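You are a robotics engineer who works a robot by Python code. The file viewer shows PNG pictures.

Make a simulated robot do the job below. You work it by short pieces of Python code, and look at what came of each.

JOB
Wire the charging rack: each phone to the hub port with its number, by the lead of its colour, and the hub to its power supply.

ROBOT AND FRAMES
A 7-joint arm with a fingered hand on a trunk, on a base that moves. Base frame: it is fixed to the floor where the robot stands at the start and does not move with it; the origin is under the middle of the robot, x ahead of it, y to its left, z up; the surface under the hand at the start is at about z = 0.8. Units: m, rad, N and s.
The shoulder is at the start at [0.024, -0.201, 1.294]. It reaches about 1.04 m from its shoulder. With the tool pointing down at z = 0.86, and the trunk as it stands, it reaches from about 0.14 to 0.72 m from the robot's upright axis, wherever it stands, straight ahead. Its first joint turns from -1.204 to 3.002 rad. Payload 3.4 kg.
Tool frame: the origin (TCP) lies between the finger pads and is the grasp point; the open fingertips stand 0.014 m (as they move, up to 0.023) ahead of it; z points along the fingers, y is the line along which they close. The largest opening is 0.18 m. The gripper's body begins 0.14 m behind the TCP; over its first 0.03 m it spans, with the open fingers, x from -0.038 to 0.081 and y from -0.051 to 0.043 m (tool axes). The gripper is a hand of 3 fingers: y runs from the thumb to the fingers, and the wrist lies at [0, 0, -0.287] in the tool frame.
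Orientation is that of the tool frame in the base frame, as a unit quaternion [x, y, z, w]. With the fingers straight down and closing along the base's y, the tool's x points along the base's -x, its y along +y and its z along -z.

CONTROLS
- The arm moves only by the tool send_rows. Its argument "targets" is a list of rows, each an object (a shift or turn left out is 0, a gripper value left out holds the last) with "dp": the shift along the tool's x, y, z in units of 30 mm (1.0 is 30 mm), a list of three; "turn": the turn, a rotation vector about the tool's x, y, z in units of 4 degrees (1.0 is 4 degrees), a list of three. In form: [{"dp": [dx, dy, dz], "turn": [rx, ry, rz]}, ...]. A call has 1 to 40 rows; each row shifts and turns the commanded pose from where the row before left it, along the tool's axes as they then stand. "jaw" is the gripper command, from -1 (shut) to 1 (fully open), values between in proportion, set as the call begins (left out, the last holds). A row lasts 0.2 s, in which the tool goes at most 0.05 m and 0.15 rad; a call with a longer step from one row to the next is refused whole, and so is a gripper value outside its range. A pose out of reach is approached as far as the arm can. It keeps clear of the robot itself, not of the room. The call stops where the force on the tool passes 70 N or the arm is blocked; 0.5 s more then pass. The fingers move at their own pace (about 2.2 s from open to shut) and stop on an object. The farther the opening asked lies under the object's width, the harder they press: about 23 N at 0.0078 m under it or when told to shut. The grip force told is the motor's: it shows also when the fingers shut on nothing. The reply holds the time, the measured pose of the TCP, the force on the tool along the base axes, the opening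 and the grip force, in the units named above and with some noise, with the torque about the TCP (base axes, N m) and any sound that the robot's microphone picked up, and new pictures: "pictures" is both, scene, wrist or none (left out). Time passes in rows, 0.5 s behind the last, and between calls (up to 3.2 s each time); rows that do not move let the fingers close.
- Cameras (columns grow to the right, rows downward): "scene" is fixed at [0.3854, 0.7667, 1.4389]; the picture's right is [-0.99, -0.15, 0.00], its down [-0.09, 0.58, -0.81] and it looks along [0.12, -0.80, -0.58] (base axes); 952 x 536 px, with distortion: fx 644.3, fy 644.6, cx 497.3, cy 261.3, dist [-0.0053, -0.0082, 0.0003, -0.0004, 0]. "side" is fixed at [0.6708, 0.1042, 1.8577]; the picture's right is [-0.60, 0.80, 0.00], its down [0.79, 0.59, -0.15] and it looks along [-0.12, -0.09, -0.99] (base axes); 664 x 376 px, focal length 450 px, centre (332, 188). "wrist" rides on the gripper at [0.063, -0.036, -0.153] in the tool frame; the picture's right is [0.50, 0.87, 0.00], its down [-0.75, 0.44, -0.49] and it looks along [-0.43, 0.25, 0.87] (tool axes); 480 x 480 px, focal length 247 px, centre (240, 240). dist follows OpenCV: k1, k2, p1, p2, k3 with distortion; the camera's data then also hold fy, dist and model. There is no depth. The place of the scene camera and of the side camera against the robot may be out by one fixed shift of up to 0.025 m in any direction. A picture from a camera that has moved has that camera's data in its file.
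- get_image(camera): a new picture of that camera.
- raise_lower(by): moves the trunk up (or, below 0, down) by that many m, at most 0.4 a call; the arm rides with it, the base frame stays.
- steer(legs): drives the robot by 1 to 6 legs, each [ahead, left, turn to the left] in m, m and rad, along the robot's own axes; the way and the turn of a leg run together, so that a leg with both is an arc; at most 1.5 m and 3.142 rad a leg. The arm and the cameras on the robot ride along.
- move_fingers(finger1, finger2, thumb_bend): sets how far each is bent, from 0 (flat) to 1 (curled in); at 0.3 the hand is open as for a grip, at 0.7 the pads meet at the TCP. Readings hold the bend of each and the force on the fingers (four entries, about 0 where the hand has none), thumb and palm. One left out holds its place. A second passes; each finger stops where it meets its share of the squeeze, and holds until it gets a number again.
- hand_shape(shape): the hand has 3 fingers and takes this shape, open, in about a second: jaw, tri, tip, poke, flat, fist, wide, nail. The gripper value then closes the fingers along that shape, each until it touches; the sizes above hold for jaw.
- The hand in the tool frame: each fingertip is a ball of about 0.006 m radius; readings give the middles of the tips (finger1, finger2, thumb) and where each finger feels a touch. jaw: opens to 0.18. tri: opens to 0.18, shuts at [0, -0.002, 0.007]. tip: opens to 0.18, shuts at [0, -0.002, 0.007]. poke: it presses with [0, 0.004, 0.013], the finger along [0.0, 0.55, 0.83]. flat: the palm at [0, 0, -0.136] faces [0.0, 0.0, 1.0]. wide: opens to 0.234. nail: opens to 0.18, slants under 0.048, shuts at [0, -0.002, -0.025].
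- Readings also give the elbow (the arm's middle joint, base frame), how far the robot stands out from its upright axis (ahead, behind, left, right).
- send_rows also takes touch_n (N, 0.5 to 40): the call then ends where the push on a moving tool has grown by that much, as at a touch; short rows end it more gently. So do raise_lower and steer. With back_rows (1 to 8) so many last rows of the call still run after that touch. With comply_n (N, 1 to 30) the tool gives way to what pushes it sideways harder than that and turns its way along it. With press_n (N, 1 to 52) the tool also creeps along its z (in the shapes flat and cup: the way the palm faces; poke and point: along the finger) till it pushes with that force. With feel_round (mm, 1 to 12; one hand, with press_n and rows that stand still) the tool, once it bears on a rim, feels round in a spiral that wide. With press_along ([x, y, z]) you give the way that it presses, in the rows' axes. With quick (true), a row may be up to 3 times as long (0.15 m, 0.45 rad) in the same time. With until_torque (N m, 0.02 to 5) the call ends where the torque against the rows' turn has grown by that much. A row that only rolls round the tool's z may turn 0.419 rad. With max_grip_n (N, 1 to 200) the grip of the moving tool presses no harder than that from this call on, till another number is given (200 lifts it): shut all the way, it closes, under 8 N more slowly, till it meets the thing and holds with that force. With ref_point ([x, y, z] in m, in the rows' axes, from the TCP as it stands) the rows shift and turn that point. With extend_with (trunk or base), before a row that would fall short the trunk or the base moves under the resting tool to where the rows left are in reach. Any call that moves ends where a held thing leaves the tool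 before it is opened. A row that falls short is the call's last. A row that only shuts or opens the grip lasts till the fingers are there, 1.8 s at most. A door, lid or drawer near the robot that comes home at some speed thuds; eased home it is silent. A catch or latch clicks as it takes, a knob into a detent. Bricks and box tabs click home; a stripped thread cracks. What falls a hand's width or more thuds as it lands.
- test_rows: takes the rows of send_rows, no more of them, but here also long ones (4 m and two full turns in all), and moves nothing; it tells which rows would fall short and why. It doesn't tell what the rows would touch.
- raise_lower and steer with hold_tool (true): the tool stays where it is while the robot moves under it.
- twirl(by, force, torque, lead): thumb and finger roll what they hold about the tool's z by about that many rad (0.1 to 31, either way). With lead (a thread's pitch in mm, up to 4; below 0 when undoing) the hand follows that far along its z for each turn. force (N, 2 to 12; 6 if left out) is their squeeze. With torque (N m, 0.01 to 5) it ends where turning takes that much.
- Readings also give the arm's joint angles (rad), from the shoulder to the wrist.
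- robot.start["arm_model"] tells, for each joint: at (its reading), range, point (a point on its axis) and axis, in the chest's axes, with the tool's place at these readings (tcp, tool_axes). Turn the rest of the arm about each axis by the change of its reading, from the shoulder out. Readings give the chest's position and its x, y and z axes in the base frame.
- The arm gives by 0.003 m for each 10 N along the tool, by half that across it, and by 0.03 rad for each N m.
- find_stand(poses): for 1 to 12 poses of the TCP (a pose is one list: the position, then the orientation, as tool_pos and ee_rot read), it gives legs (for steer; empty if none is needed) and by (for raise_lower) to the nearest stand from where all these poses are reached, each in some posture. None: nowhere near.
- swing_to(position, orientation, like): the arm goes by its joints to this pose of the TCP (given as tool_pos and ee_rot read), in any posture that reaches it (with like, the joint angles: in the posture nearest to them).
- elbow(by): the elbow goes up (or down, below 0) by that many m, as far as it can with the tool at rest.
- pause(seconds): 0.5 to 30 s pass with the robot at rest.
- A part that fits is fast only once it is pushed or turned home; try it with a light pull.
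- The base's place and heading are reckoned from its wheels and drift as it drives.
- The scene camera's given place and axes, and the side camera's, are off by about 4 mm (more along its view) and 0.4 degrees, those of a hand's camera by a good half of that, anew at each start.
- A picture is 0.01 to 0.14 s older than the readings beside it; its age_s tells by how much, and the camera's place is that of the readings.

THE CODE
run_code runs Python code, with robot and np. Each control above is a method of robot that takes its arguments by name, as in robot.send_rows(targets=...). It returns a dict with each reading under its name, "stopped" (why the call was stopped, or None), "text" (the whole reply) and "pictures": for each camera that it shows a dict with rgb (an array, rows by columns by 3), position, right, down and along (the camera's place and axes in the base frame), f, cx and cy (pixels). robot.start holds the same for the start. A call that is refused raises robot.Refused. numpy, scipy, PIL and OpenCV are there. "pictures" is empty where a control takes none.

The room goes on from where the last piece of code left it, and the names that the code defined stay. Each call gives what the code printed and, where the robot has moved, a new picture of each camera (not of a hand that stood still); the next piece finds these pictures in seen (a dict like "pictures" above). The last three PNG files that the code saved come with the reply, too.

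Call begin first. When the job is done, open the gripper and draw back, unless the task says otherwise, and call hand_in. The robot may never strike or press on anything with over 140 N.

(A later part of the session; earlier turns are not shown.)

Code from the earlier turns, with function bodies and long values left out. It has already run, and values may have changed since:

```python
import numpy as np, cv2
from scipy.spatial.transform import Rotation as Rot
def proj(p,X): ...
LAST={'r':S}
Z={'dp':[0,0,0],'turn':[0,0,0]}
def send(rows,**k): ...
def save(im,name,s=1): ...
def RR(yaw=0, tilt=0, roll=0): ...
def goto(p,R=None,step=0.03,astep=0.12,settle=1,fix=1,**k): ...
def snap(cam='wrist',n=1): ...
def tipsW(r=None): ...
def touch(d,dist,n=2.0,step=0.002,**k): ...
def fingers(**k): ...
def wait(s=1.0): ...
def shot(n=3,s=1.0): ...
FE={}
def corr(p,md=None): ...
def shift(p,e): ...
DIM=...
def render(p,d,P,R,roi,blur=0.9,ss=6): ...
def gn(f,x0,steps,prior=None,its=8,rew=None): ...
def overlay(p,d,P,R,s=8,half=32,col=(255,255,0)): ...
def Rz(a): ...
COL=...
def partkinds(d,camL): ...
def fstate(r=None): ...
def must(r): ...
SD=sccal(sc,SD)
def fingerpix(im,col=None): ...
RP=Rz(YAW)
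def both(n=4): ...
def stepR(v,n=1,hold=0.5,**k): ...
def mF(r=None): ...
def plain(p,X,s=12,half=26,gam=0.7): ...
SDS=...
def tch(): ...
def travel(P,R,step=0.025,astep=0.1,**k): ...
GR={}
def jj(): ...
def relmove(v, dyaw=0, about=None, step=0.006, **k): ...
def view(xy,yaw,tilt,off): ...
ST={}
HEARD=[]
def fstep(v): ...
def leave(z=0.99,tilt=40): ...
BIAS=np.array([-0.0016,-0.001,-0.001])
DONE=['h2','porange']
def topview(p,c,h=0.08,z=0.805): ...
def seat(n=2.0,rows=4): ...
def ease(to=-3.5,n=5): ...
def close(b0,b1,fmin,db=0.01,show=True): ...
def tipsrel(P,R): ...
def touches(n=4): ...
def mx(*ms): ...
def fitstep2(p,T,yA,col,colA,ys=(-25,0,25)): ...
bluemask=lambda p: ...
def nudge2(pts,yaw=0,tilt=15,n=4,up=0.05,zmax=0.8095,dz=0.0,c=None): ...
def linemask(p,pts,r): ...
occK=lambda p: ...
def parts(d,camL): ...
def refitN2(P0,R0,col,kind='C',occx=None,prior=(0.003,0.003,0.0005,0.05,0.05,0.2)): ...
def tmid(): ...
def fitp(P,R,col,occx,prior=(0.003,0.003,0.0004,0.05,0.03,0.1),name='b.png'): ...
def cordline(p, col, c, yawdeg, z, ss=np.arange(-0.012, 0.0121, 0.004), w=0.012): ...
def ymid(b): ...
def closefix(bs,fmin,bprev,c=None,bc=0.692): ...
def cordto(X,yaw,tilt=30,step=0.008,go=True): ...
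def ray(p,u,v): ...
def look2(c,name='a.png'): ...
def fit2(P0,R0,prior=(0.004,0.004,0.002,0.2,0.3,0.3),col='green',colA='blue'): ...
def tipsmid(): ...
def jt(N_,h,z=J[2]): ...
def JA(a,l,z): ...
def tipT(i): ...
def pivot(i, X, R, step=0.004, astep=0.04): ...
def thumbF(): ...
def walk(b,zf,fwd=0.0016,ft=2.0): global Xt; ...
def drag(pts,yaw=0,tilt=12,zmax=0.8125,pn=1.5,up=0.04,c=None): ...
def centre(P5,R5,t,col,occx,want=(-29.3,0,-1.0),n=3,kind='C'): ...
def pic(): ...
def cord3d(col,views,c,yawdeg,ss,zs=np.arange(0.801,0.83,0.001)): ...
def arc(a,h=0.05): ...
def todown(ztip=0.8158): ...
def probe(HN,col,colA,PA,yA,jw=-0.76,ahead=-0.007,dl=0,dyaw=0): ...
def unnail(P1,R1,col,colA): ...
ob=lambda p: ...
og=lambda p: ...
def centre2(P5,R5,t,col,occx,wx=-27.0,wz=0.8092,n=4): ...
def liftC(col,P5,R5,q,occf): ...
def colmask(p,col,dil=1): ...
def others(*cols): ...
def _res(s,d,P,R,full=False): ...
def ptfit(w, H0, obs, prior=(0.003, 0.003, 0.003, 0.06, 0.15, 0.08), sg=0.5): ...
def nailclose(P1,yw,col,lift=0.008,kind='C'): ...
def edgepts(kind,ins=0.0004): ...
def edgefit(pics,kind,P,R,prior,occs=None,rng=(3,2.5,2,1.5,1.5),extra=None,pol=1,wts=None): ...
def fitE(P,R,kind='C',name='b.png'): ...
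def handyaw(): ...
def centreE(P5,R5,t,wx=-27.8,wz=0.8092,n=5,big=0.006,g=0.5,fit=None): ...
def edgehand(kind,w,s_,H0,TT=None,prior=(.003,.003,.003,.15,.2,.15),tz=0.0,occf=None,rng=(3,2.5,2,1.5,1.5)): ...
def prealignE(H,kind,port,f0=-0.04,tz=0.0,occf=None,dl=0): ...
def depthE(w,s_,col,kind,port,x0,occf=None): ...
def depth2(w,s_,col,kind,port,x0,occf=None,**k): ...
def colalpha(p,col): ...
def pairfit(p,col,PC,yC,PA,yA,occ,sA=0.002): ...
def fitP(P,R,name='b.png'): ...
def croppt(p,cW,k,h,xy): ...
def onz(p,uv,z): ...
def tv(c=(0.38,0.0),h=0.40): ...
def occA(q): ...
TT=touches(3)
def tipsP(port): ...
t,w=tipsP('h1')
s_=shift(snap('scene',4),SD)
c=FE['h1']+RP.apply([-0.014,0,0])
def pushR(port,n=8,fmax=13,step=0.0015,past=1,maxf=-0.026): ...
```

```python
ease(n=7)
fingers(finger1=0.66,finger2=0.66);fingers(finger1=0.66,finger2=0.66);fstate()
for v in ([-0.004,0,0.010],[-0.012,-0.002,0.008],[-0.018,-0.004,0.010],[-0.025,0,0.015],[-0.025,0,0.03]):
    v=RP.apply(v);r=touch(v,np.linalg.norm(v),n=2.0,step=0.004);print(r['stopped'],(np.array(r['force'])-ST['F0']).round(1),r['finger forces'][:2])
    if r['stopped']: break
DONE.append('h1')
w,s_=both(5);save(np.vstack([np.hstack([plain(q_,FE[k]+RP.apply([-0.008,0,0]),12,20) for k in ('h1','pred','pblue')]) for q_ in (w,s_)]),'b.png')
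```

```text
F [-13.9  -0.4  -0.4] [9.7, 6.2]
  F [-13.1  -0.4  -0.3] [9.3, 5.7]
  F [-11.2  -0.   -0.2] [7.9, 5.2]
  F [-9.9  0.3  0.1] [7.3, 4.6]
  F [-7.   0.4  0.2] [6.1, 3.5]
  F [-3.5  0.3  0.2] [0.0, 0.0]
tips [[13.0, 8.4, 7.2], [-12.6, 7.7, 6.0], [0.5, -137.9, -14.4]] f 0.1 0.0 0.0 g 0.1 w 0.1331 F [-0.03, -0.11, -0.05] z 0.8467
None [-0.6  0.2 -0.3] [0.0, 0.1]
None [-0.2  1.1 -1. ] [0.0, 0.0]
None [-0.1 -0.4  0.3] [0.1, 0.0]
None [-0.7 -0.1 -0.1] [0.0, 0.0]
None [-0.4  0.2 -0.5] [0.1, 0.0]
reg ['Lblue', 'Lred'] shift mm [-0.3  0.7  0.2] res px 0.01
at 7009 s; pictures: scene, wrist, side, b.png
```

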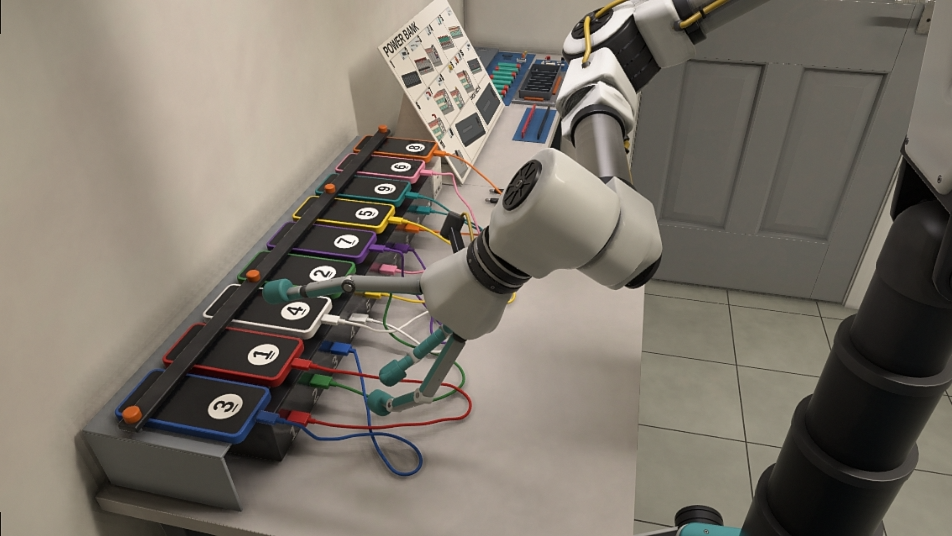

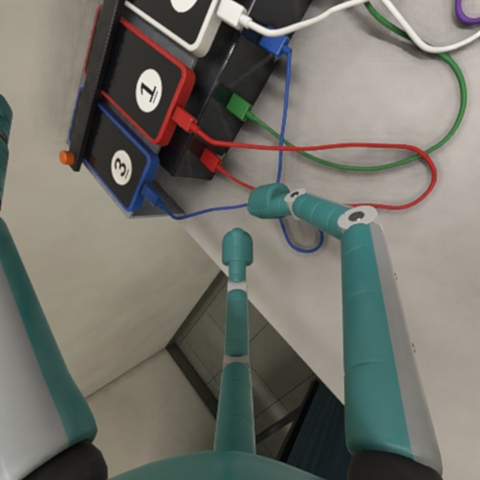

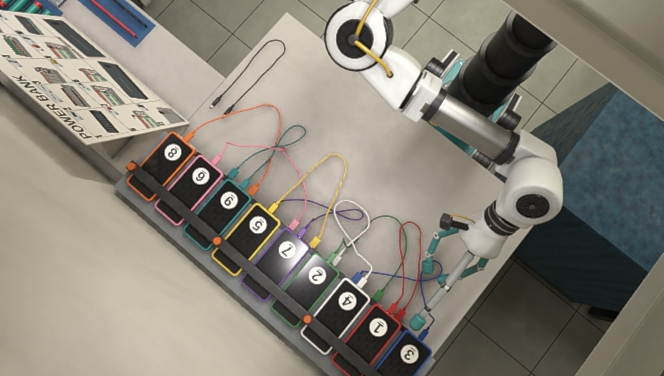

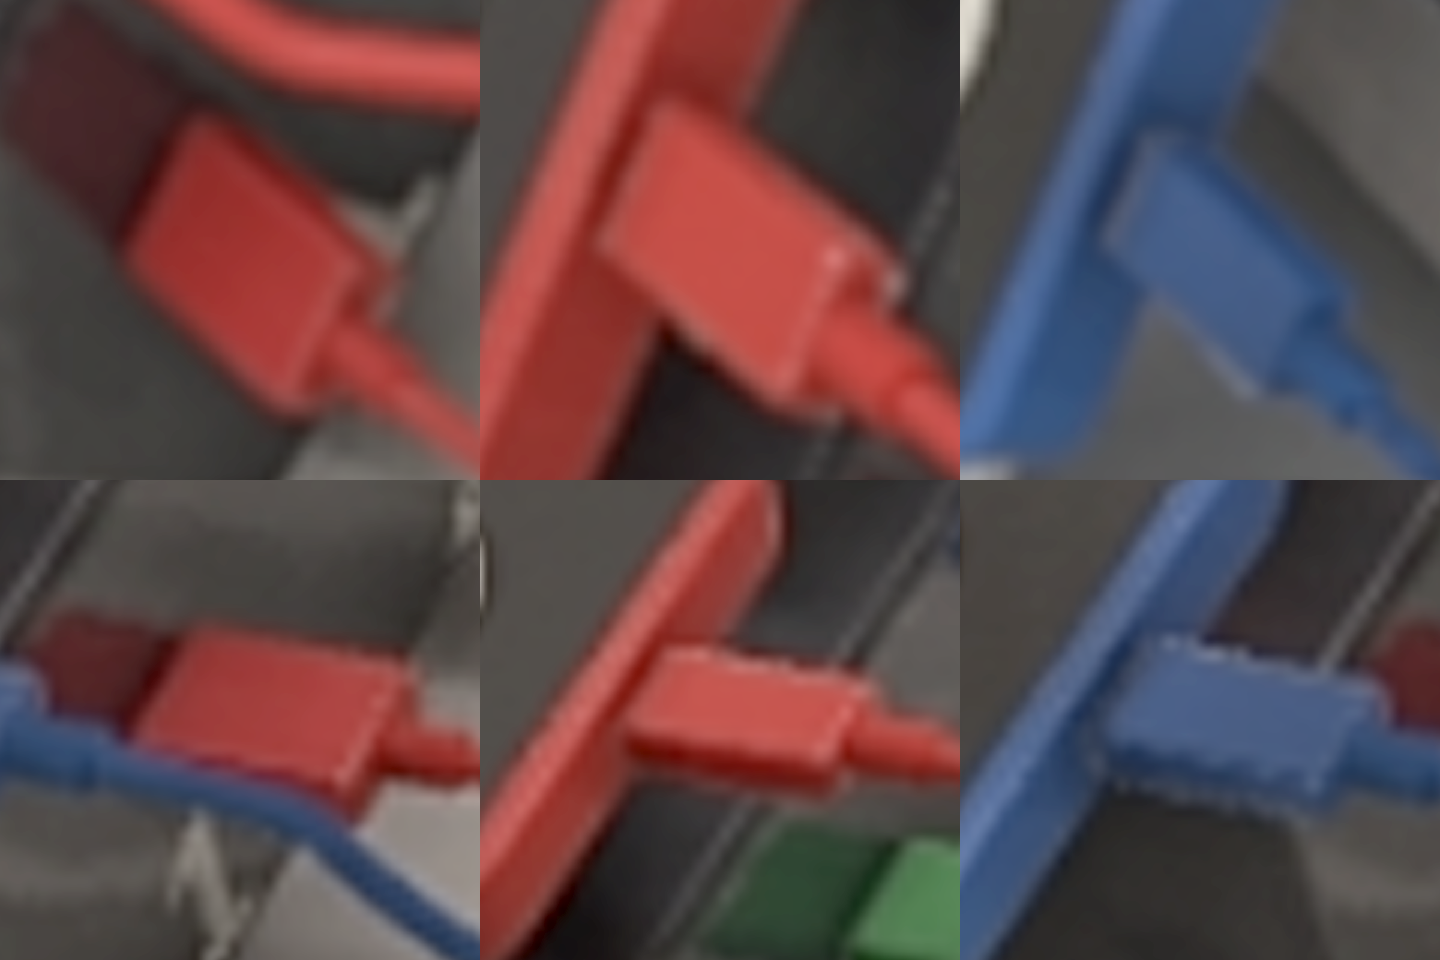

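```python
leave()
travel([0.52,0.0,1.0],RR(-3,40,-90),step=0.025);jj()
travel([0.54,-0.22,0.96],RR(-3,45,-90),step=0.02);jj()
w,s_=both(5);print({k:FE[k].round(4) for k in ('dcin','dcout','h9','porange','ppink','pteal')},DIM['B'])
save(np.hstack([plain(w,FE['dcin'],12,26),plain(w,FE['dcout'],12,26)]),'a.png')
save(np.hstack([topview(w,(0.52,-0.31),0.14,0.804),topview(shift(snap('side',6),SDS),(0.53,-0.26),0.34,0.804)]),'b.png')
```

```text
q [1.01, 0.96, -1.71, 2.45, 0.2, -1.51, -1.47] elbow [0.25, -0.34, 1.24]
q [0.88, 1.47, -1.71, 2.22, -0.06, -0.79, -1.47] elbow [0.1, -0.42, 1.33]
no rack features
{'dcin': array([ 0.672 , -0.2426,  0.839 ]), 'dcout': array([ 0.6679, -0.3155,  0.839 ]), 'h9': array([ 0.6749, -0.1907,  0.839 ]), 'porange': array([ 0.6686, -0.3004,  0.897 ]), 'ppink': array([ 0.6732, -0.2205,  0.897 ]), 'pteal': array([ 0.6777, -0.1407,  0.897 ])} {'L': 0.024, 'W': 0.009, 'H': 0.009, 'Ls': 0.0095, 'ws': 0.0055, 'hs': 0.0055, 'Lr': 0.008, 'rr': 0.0025, 'e': 0.0015, 'round': True}
at 7023 s; pictures: scene, wrist, side, a.png, b.png
```

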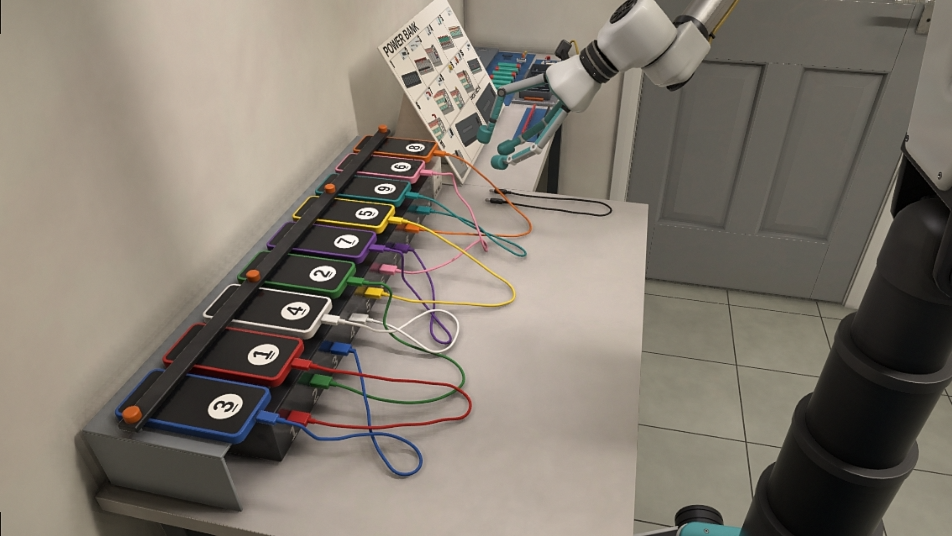

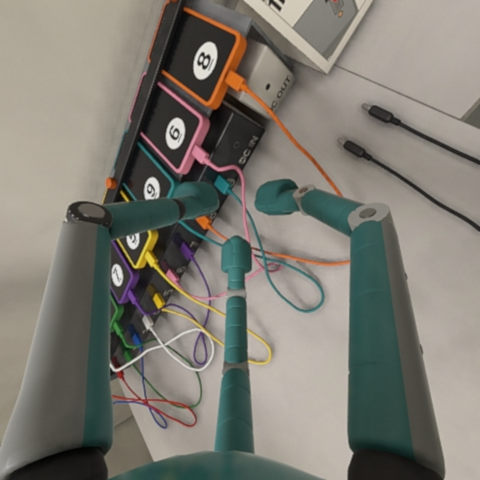

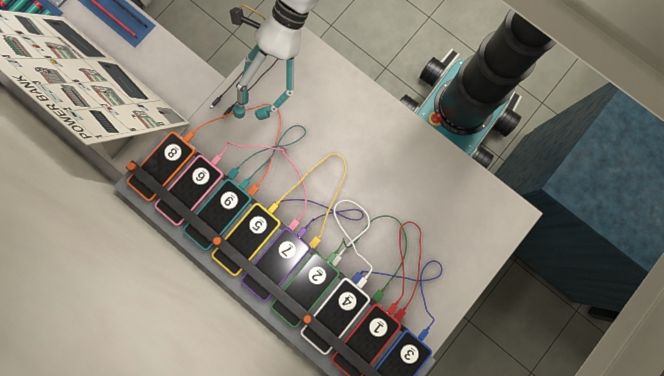

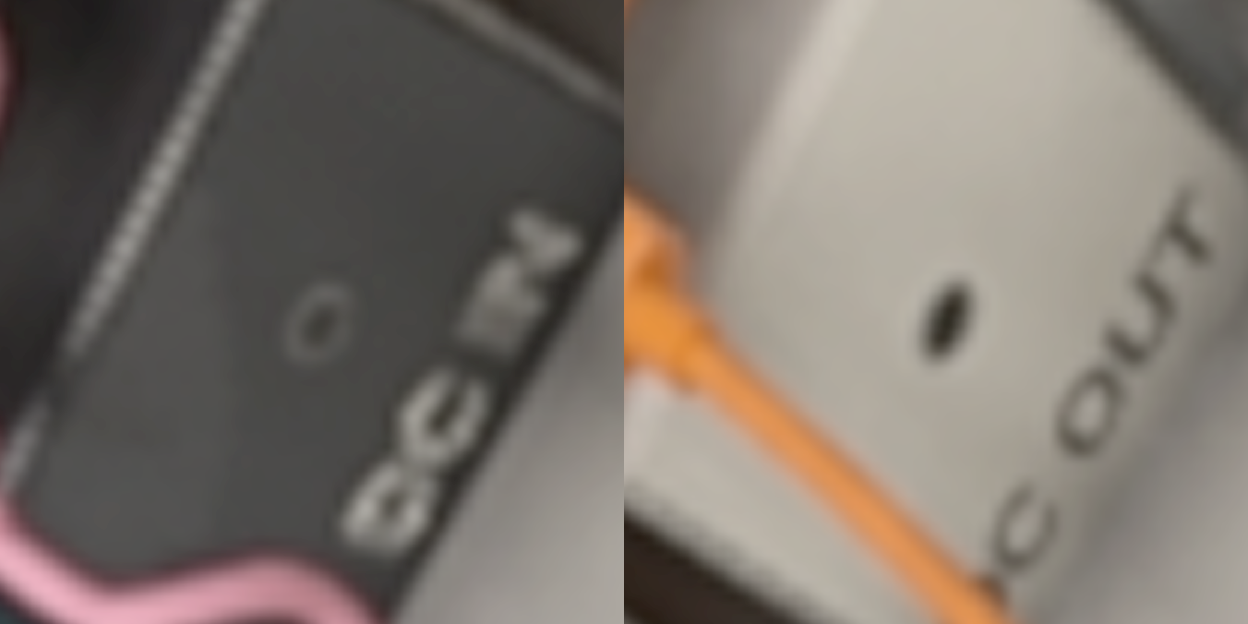

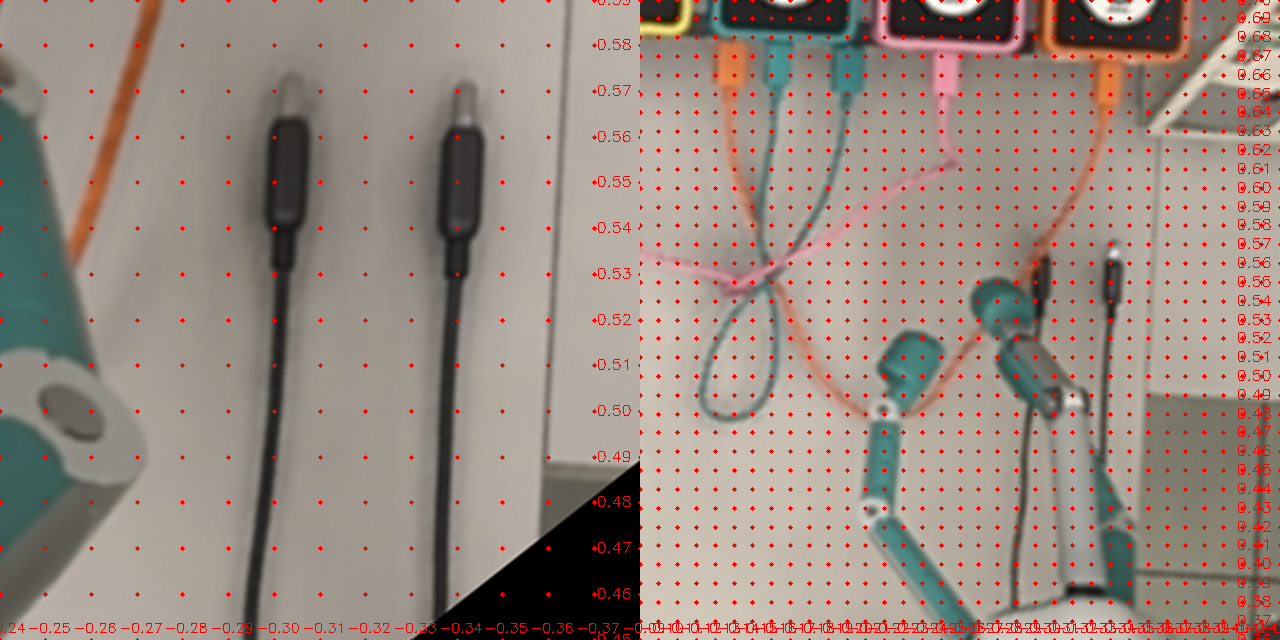

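```python
p=view((0.564,-0.3037),-3,45,(-0.06,0.035,0.085));jj()
PB=np.array([0.564,-0.3037,0.8042]);yB=np.radians(-3)
save(np.hstack([overlay(p,DIM['B'],PB,Rz(yB),10,32),plain(p,PB-[0.008,0,0],10,32)]),'a.png')
```

```text
q [0.74, 1.48, -1.74, 2.01, -0.39, -0.61, -1.19] elbow [0.09, -0.42, 1.32]
at 7027 s; pictures: scene, wrist, side, a.png
```

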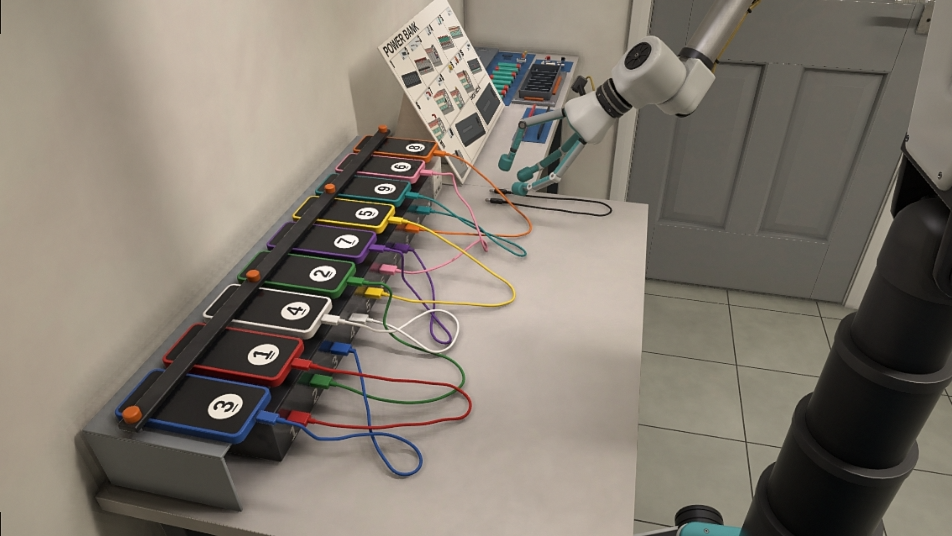

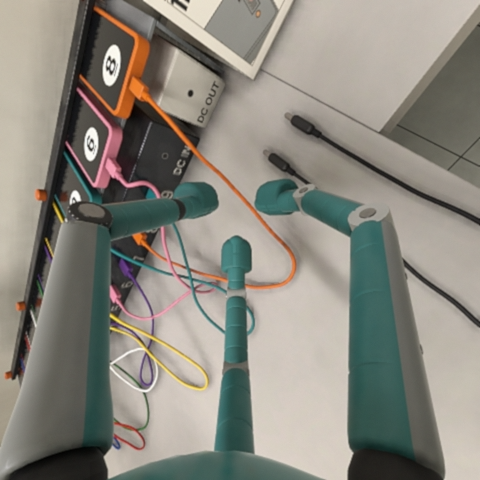

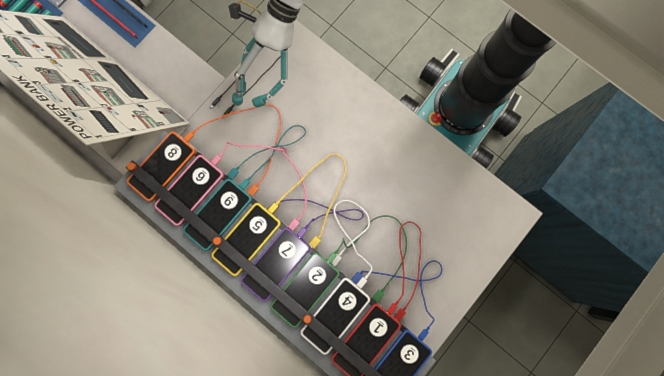

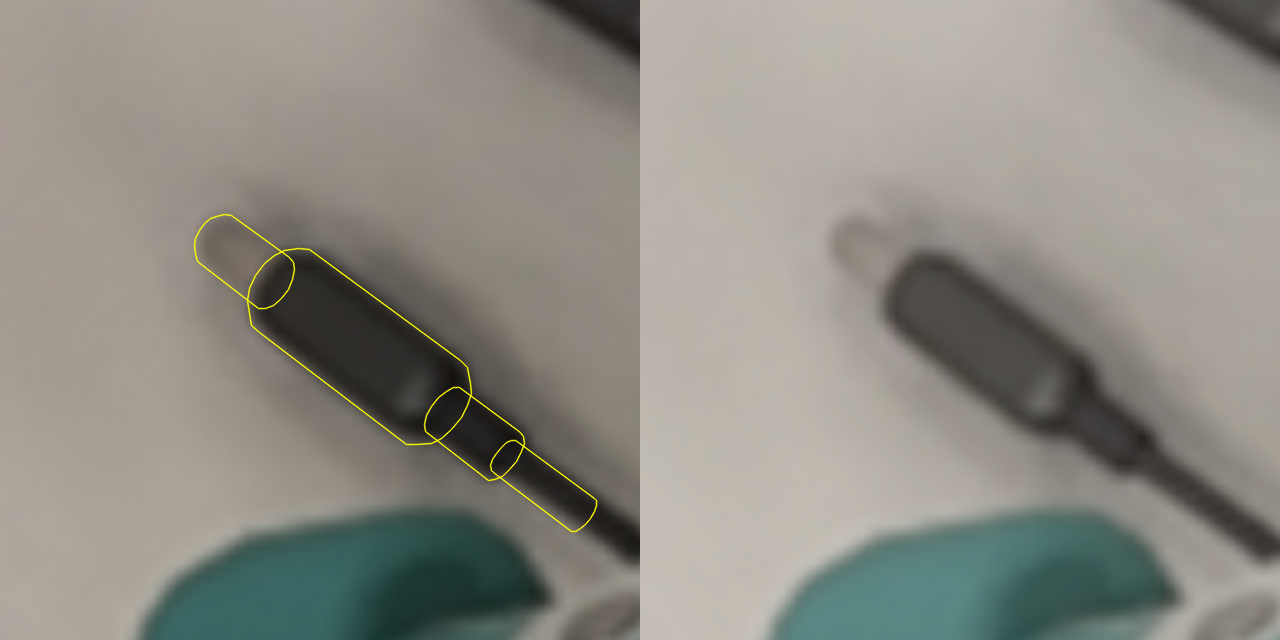

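```python
DIM['B'].update(Lc=0.0005,L=0.0235);COL.setdefault('black',COL['white'])
def dview(p,P,R,occ,blur=0.8,margin=3):
    d=DIM['B'];pts=P+R.apply([[a,b*np.cos(t),b*np.sin(t)] for a,b in((0.001,0.0047),(-d['L'],0.0047),(-d['L']-d['Lr']+0.004,0.003)) for t in np.arange(8)*np.pi/4])
    uv=proj(p,pts);x0,y0=np.floor(uv.min(0)).astype(int)-margin-3;x1,y1=np.ceil(uv.max(0)).astype(int)+margin+4;roi=(x0,y0,x1,y1)
    m0=np.zeros((y1-y0,x1-x0),np.uint8);cv2.fillConvexPoly(m0,cv2.convexHull(np.round(uv-[x0,y0]).astype(np.int32)),1)
    m=(cv2.dilate(m0,cv2.getStructuringElement(cv2.MORPH_ELLIPSE,(2*margin+1,)*2))>0)&(occ[y0:y1,x0:x1]==0)
    L=p['rgb'][y0:y1,x0:x1].astype(float).mean(2);Lb=np.percentile(L[m&(m0>0)],25);Lg=np.percentile(L[m&(m0==0)],55)
    D=np.clip((Lb+0.75*(Lg-Lb)-L)/(0.5*(Lg-Lb)),0,1)[m]
    def res(P,R):
        r=render(p,d,P,R,roi,blur);kd=np.array(list('g'+partkinds(d,R.inv().apply(p['position']-P))));a=r[...,(kd=='b')|(kd=='r')].sum(2)
        return 30*(np.clip((a-0.25)/0.5,0,1)[m]-D)
    return res
def occB(p): return mx(fingerpix(p['rgb']),colmask(p,'orange'),colmask(p,'pink'))
def fitB(pics,P,R,prior=(0.003,0.003,0.0002,0.02,0.15),occf=occB,extra=None,reps=3):
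    x=np.zeros(5);pr=np.array(prior);pose_=lambda x:(P+R.apply(x[:3]),R*Rot.from_rotvec([0,x[3],x[4]]))
    for rep in range(reps):
        V=[dview(p,*pose_(x),occf(p),blur=0.8 if i==0 else 0.65,margin=(5-rep if i==0 else 2)) for i,p in enumerate(pics) if i==0 or rep]
        x0=x.copy()
        def f(y):
            Pq,Rq=pose_(x0+y);return np.r_[np.concatenate([v(Pq,Rq) for v in V]),15*(x0+y)/pr,extra(Pq,Rq) if extra else []]
        y,sg,rms=gn(f,np.zeros(5),[2e-4]*3+[0.015]*2);x=x0+y
    P,R=pose_(x);print('B',P.round(4),'yaw,pitch',R.as_euler('ZYX',degrees=True)[:2].round(1),'+-',(sg[:3]*1e3).round(2),np.degrees(sg[3:]).round(1),'rms %.1f'%rms);return P,R
PB,RB=fitB([p],PB,Rz(yB));yB=RB.as_euler('ZYX')[0]
PB2,RB2=fitB([p],np.array([0.562,-0.3418,0.8042]),Rz(yB))
s_=shift(snap('scene',6),SD);sd=shift(snap('side',6),SDS)
save(np.hstack([overlay(p,DIM['B'],PB,RB,10,32),overlay(s_,DIM['B'],PB,RB,20,16),overlay(sd,DIM['B'],PB,RB,20,16)]),'a.png')
```

```text
B [ 0.5631 -0.304   0.8043] yaw,pitch [-2.9 -0.7] +- [0.17 0.11 0.14] [0.7 0.4] rms 2.8
B [ 0.561  -0.3415  0.8043] yaw,pitch [-2.9 -0.3] +- [0.15 0.08 0.12] [0.7 0.3] rms 2.6
at 7027 s; pictures: a.png
```

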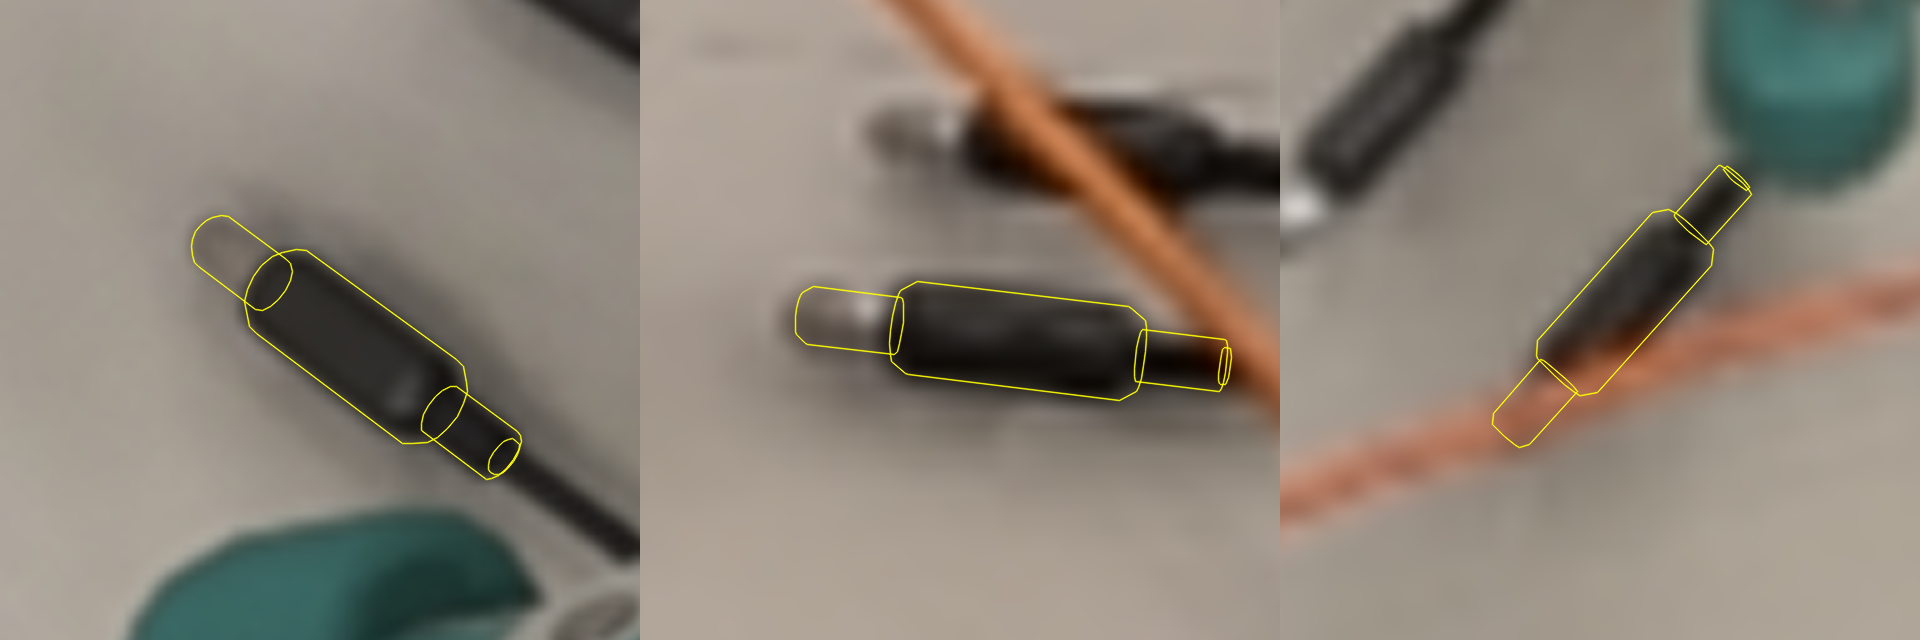

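```python
def straddleB(PB,yB,d=0.020,tilt=45,b=0.666,tb=0.55):
    R=RR(np.degrees(yB),tilt,-90);G=PB+Rz(yB).apply([-d,0,0]);G[2]=0.807
    send([Z],max_grip_n=24);fingers(finger1=b,finger2=b,thumb_bend=tb);T=np.array(LAST['r']['fingertips']);bt=T[:2].mean(0)+BIAS*0.6;print('tips',(T*1e3).round(1).tolist())
    travel(G+Rz(yB).apply([-0.025,0,0.045])-R.apply(bt),R,step=0.012)
    ST['F0']=mF(wait(0.6))
    must(goto(G+[0,0,0.016]-R.apply(bt),R,fix=0,step=0.006,touch_n=3))
    for i in range(3):
        p=corr(shot(2,0.7));PB,RB=fitB([p],PB,Rz(yB));T=tipsW();c=T[:2].mean(0)+R.apply([BIAS[0]*0.6,0,0]);e=Rz(-yB).apply(PB+RB.apply([-d,0,0])-c);e[2]=0;print('recheck',(e*1e3).round(1))
        if np.abs(e).max()<0.0012 or np.abs(e).max()>0.006 or i==2: break
        stepR(RP.inv().apply(Rz(yB).apply(e))*0.6,hold=0)
    r=touch([0,0,-1],0.024,n=1.5,step=0.0015);T=tipsW();print('down',r['stopped'] is not None,T[:,2].round(4))
    p=corr(shot(2,0.7));PB,RB=fitB([p],PB,RB);print('tips in plug frame',(tipsrel(PB,RB)*1e3).round(1).tolist())
    s_=shift(snap('scene',4),SD);save(np.hstack([overlay(p,DIM['B'],PB,RB,10,32),overlay(s_,DIM['B'],PB,RB,20,16)]),'a.png');GR.update(col='black',kind='B',tilt=tilt,d=d-0.002)
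    return PB,RB
print(BIAS)
PB,RB=straddleB(PB,yB);jj()
```

```text
[-0.0016 -0.001  -0.001 ]
tips [[13.1, 8.1, 6.6], [-13.3, 8.0, 6.7], [-0.3, -38.9, 6.9]]
B [ 0.5627 -0.3051  0.8044] yaw,pitch [-3.6 -2. ] +- [0.52 0.47 0.45] [2.4 1.6] rms 8.9
recheck [-1.7  0.3  0. ]
B [ 0.5618 -0.3046  0.8045] yaw,pitch [-2.6 -0.3] +- [0.48 0.39 0.44] [2.2 1.3] rms 8.6
recheck [-1.2  1.3  0. ]
B [ 0.562  -0.3036  0.8046] yaw,pitch [-1.9 -0.6] +- [0.54 0.42 0.48] [2.3 1.6] rms 9.4
recheck [0.4 0.1 0. ]
down True [0.8076 0.8078 0.8418]
B [ 0.5629 -0.3039  0.8048] yaw,pitch [-4.8 -2.6] +- [0.55 0.32 0.48] [2.4 1.3] rms 9.6
tips in plug frame [[-20.2, -14.1, 4.2], [-20.3, 11.5, 4.5]]
q [0.71, 1.33, -1.74, 1.67, -0.56, -0.45, -0.97] elbow [0.12, -0.41, 1.28]
at 7039 s; pictures: scene, wrist, side, a.png
```

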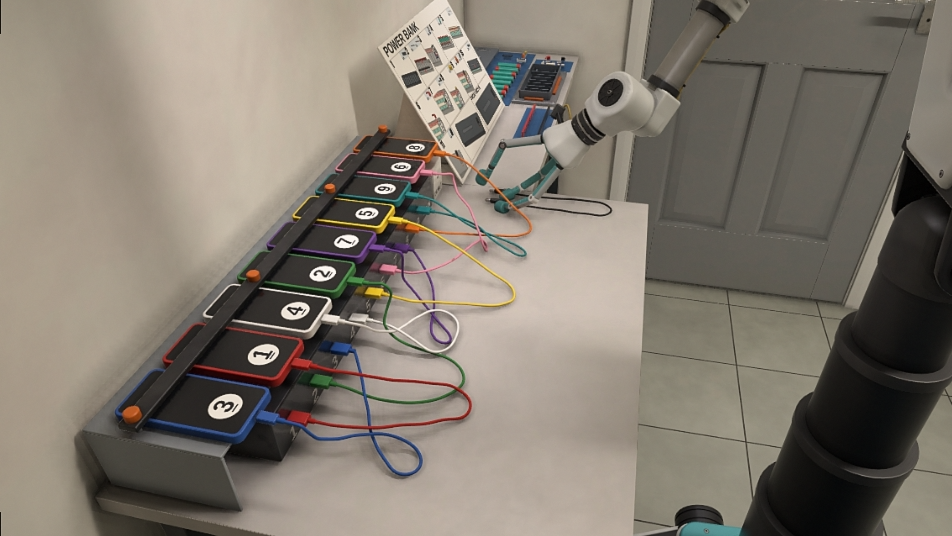

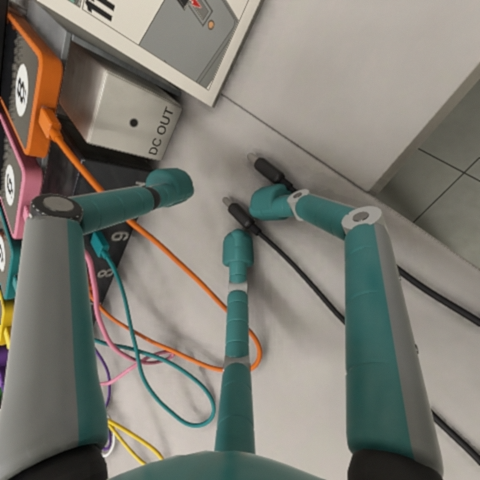

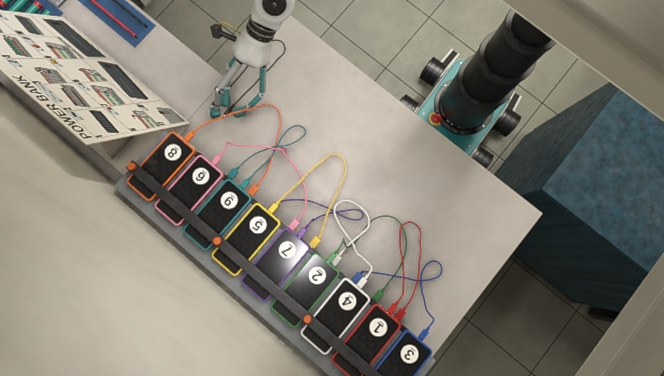

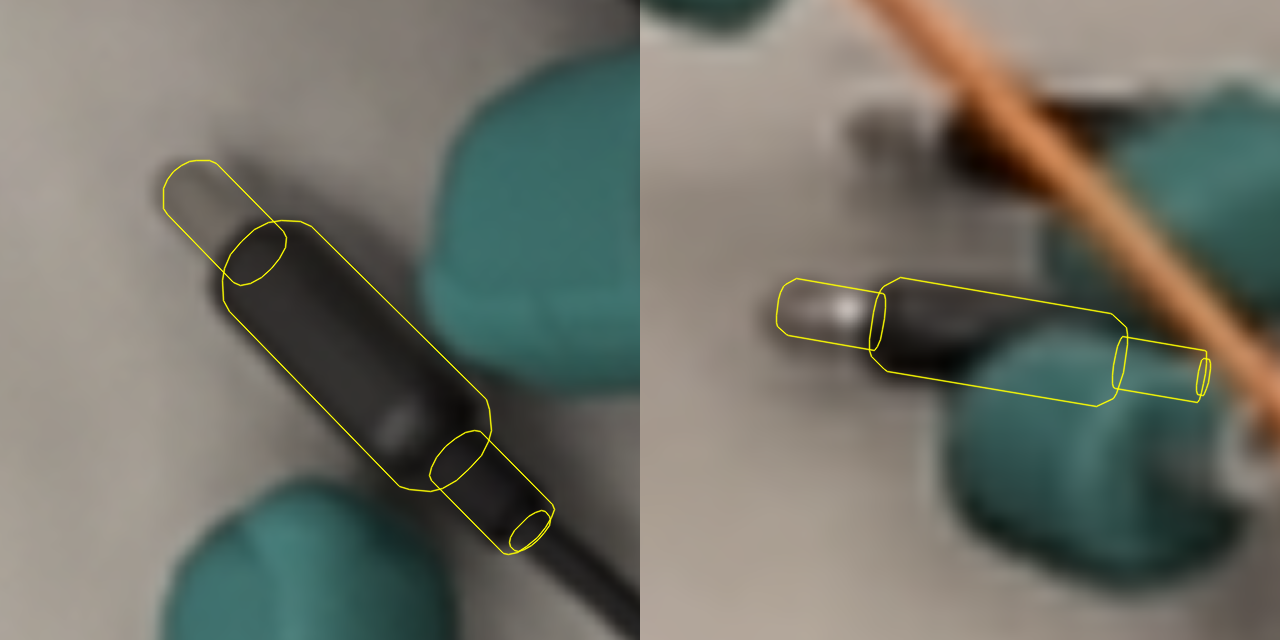

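```python
stepR([0,0,0.001],hold=0);ST['F0']=mF(wait(0.8))
close(0.675,0.675,9);seat(2.0,3)
close(0.682,0.682,9);seat(2.0,3)
okc=close(0.688,0.70,3.5,db=0.005);tch()
q=corr(shot(2,0.5));a0=plain(q,PB-[0.01,0,0],10,32)
relmove([0,0,0.006],step=0.002);relmove([0,0,0.014],step=0.004);fstate();TT=touches(3);print((TT*1e3).round(1).tolist())
w,s_=both();save(np.hstack([a0,plain(w,PB+[-0.01,0,0.022],10,32),plain(s_,PB+[-0.01,0,0.022],16,20)]),'a.png')
```

```text
0.675 [[11.6, 6.2, 8.5], [-11.9, 4.9, 9.4]] [0.0, 0.1] [0.67, 0.67] [0.8076 0.8079]
seat F [-0.8  0.   0.2] tip z [0.8082 0.8073] [2.9, 1.6]
0.682 [[7.3, 6.7, 7.2], [-12.0, 5.1, 9.3]] [4.2, 2.5] [0.68, 0.67] [0.8075 0.8071]
STOPPED: stopped in row 3: the held thing left the tool; the commanded pose is now the measured one
seat F [-0.4 -0.8  1.4] tip z [0.8078 0.8088] [1.6, 1.0]
0.688 [[9.3, 12.2, 5.5], [-9.7, 12.6, 5.6]] [5.3, 5.0] [0.67, 0.67] [0.8062 0.8058]
   touch [[6.3, 13.7, 9.9], [-7.1, 13.9, 9.9]] below centre [4.2 4. ] tip z [0.8062 0.8058]
STOPPED: stopped in row 4: the held thing left the tool; the commanded pose is now the measured one
Traceback (most recent call last):
  File "code708", line 6, in <module>
    relmove([0,0,0.006],step=0.002);relmove([0,0,0.014],step=0.004);fstate();TT=touches(3);print((TT*1e3).round(1).tolist())
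    ~~~~~~~^^^^^^^^^^^^^^^^^^^^^^^^
  File "code102", line 9, in relmove
    return must(r)
  File "code37", line 4, in must
    if r['stopped']: raise Bad(r['stopped'])
                     ^^^^^^^^^^^^^^^^^^^^^^^
Bad: stopped in row 4: the held thing left the tool; the commanded pose is now the measured one
at 7051 s; pictures: scene, wrist, side
```

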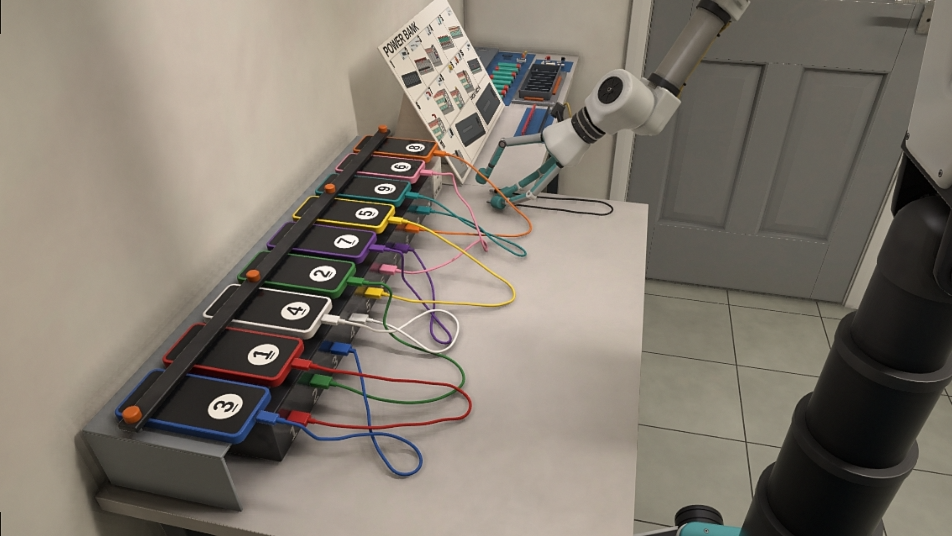

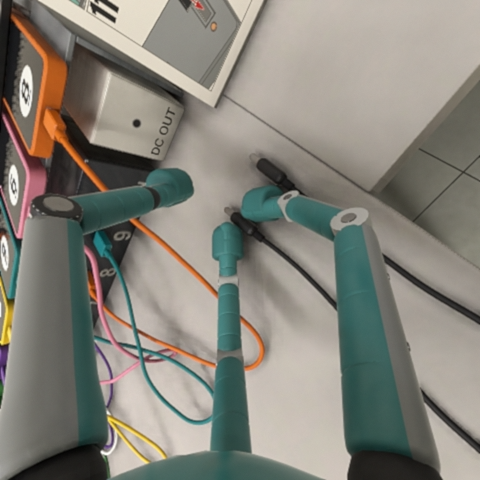

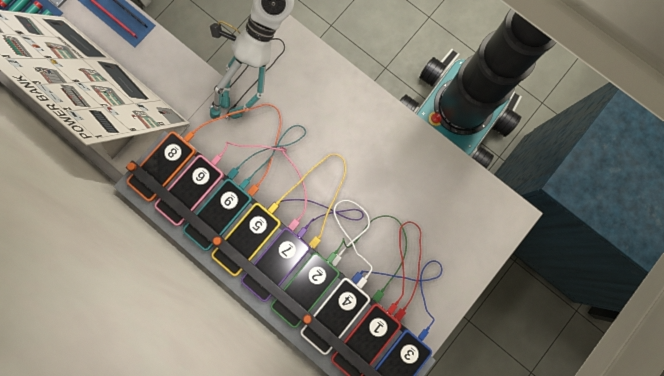

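```python
fstate();print(tipsW().round(4))
fingers(finger1=0.66,finger2=0.66);relmove([0,0,0.006]);fstate()
p=corr(shot(3,0.7));PB,RB=fitB([p],PB,RB);print('tips in plug frame',(tipsrel(PB,RB)*1e3).round(1).tolist())
s_=shift(snap('scene',4),SD);save(np.hstack([overlay(p,DIM['B'],PB,RB,10,32),overlay(s_,DIM['B'],PB,RB,20,16)]),'a.png')
```

```text
tips [[10.0, 4.9, 7.1], [-13.5, -0.9, 8.5], [-0.3, -38.9, 6.9]] f 0.0 0.0 0.0 g 0.0 w 0.0313 F [0.4, -0.5, -0.2] z 0.8203
[[ 0.5451 -0.3138  0.8118]
 [ 0.5515 -0.2906  0.8149]
 [ 0.5765 -0.3052  0.8429]]
tips [[13.8, 8.4, 6.7], [-12.1, 7.4, 7.6], [-0.3, -38.9, 6.9]] f 0.0 0.0 0.0 g 0.0 w 0.035 F [0.5, 0.0, -0.8] z 0.8276
B [ 0.5583 -0.3019  0.8047] yaw,pitch [-1.9 -3.4] +- [0.49 0.37 0.47] [2.4 1.5] rms 9.3
tips in plug frame [[-14.7, -16.3, 14.2], [-12.8, 9.6, 14.1]]
at 7054 s; pictures: scene, wrist, side, a.png
```

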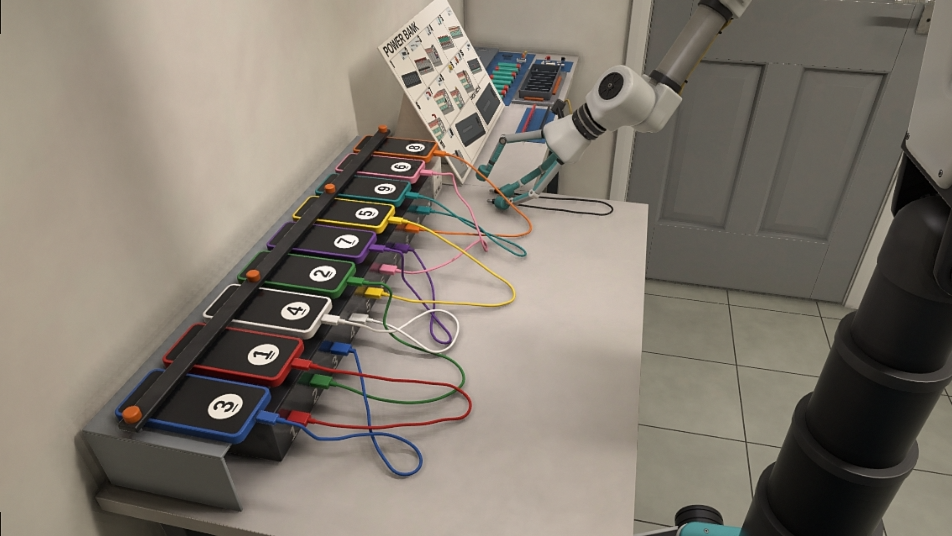

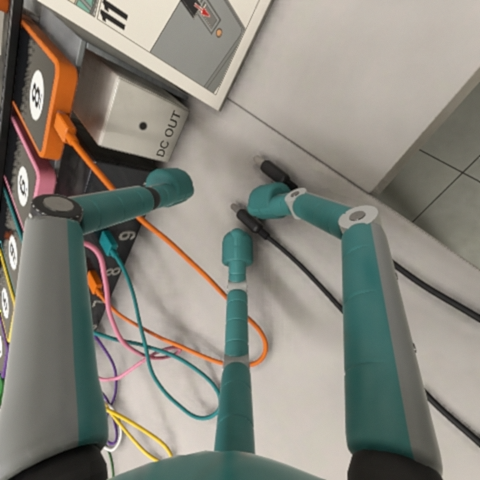

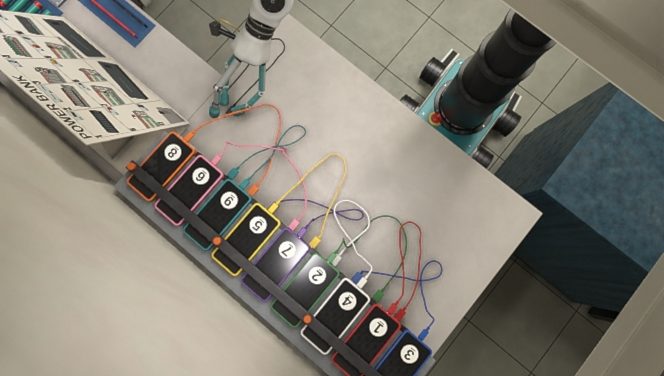

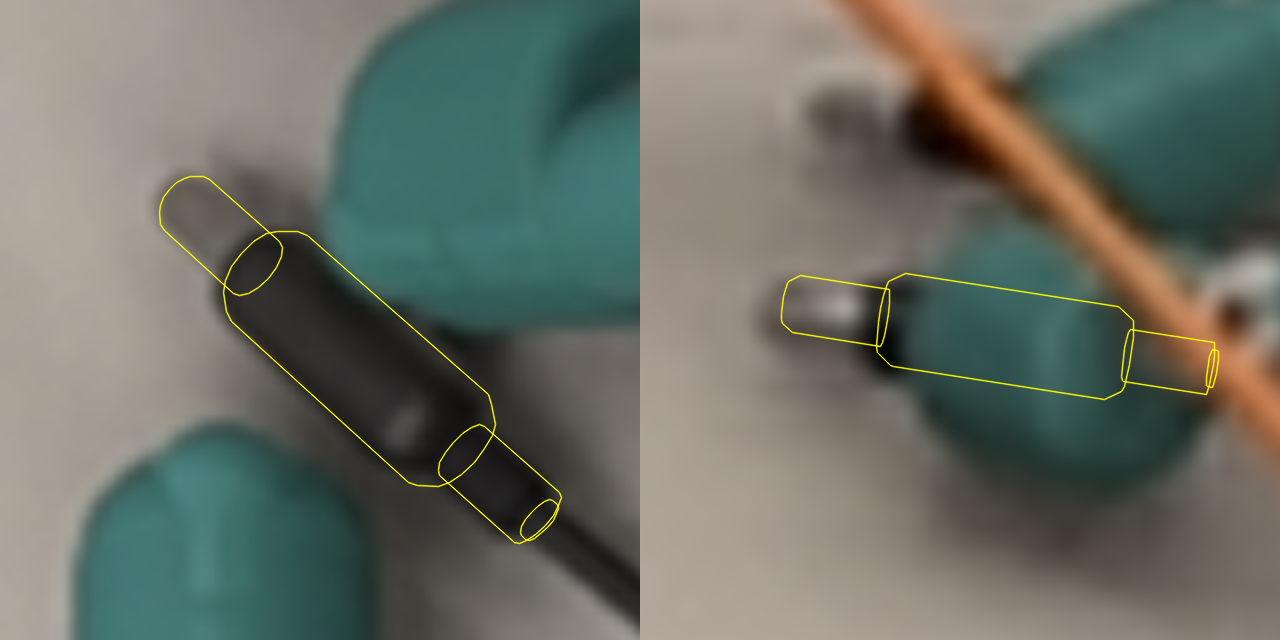

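```python
relmove([-0.006,0,0.012])
yB=np.radians(-3);PB[2]=0.8042
PB,RB=straddleB(PB+[0,0.0005,0],yB)
stepR([0,0,0.0015],hold=0);send([Z],max_grip_n=10);fingers(thumb_bend=0.55);ST['F0']=mF(wait(0.8));seat(2.0,3)
fingers(finger1=0.694,finger2=0.694);fstate();tch()
q=corr(shot(2,0.5));s_=shift(snap('scene',4),SD);save(np.hstack([plain(q,PB-[0.01,0,0],10,32),plain(s_,PB-[0.01,0,0],20,16)]),'b.png')
```

```text
tips [[13.8, 8.4, 6.7], [-12.1, 7.4, 7.6], [-0.3, -38.9, 6.9]]
B [ 0.5573 -0.3008  0.8043] yaw,pitch [-1.6 -0.7] +- [0.54 0.54 0.45] [2.3 1.4] rms 8.7
recheck [-1.6  0.   0. ]
B [ 0.5593 -0.3002  0.8044] yaw,pitch [-0.5 -0.4] +- [0.46 0.48 0.45] [2.1 1.4] rms 8.7
recheck [ 0.8 -0.1  0. ]
down True [0.8059 0.8071 0.8403]
B [ 0.5589 -0.3015  0.8046] yaw,pitch [-2.2 -0.7] +- [0.34 0.23 0.34] [1.7 1. ] rms 7.2
tips in plug frame [[-24.0, -11.2, 3.9], [-21.8, 16.0, 3.7]]
seat F [0.3 0.8 2.8] tip z [0.8071 0.8069] [1.7, 2.2]
tips [[8.3, 5.8, 7.4], [-11.2, 5.9, 8.9], [-0.3, -38.9, 6.9]] f 4.8 4.2 0.1 g 4.2 w 0.0316 F [-0.48, -0.45, 2.52] z 0.8171
   touch [[5.1, 6.0, 9.8], [-5.9, 6.1, 8.2]] below centre [ 1.8 -0.4] tip z [0.8083 0.8073]
at 7074 s; pictures: scene, wrist, side, a.png, b.png
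```

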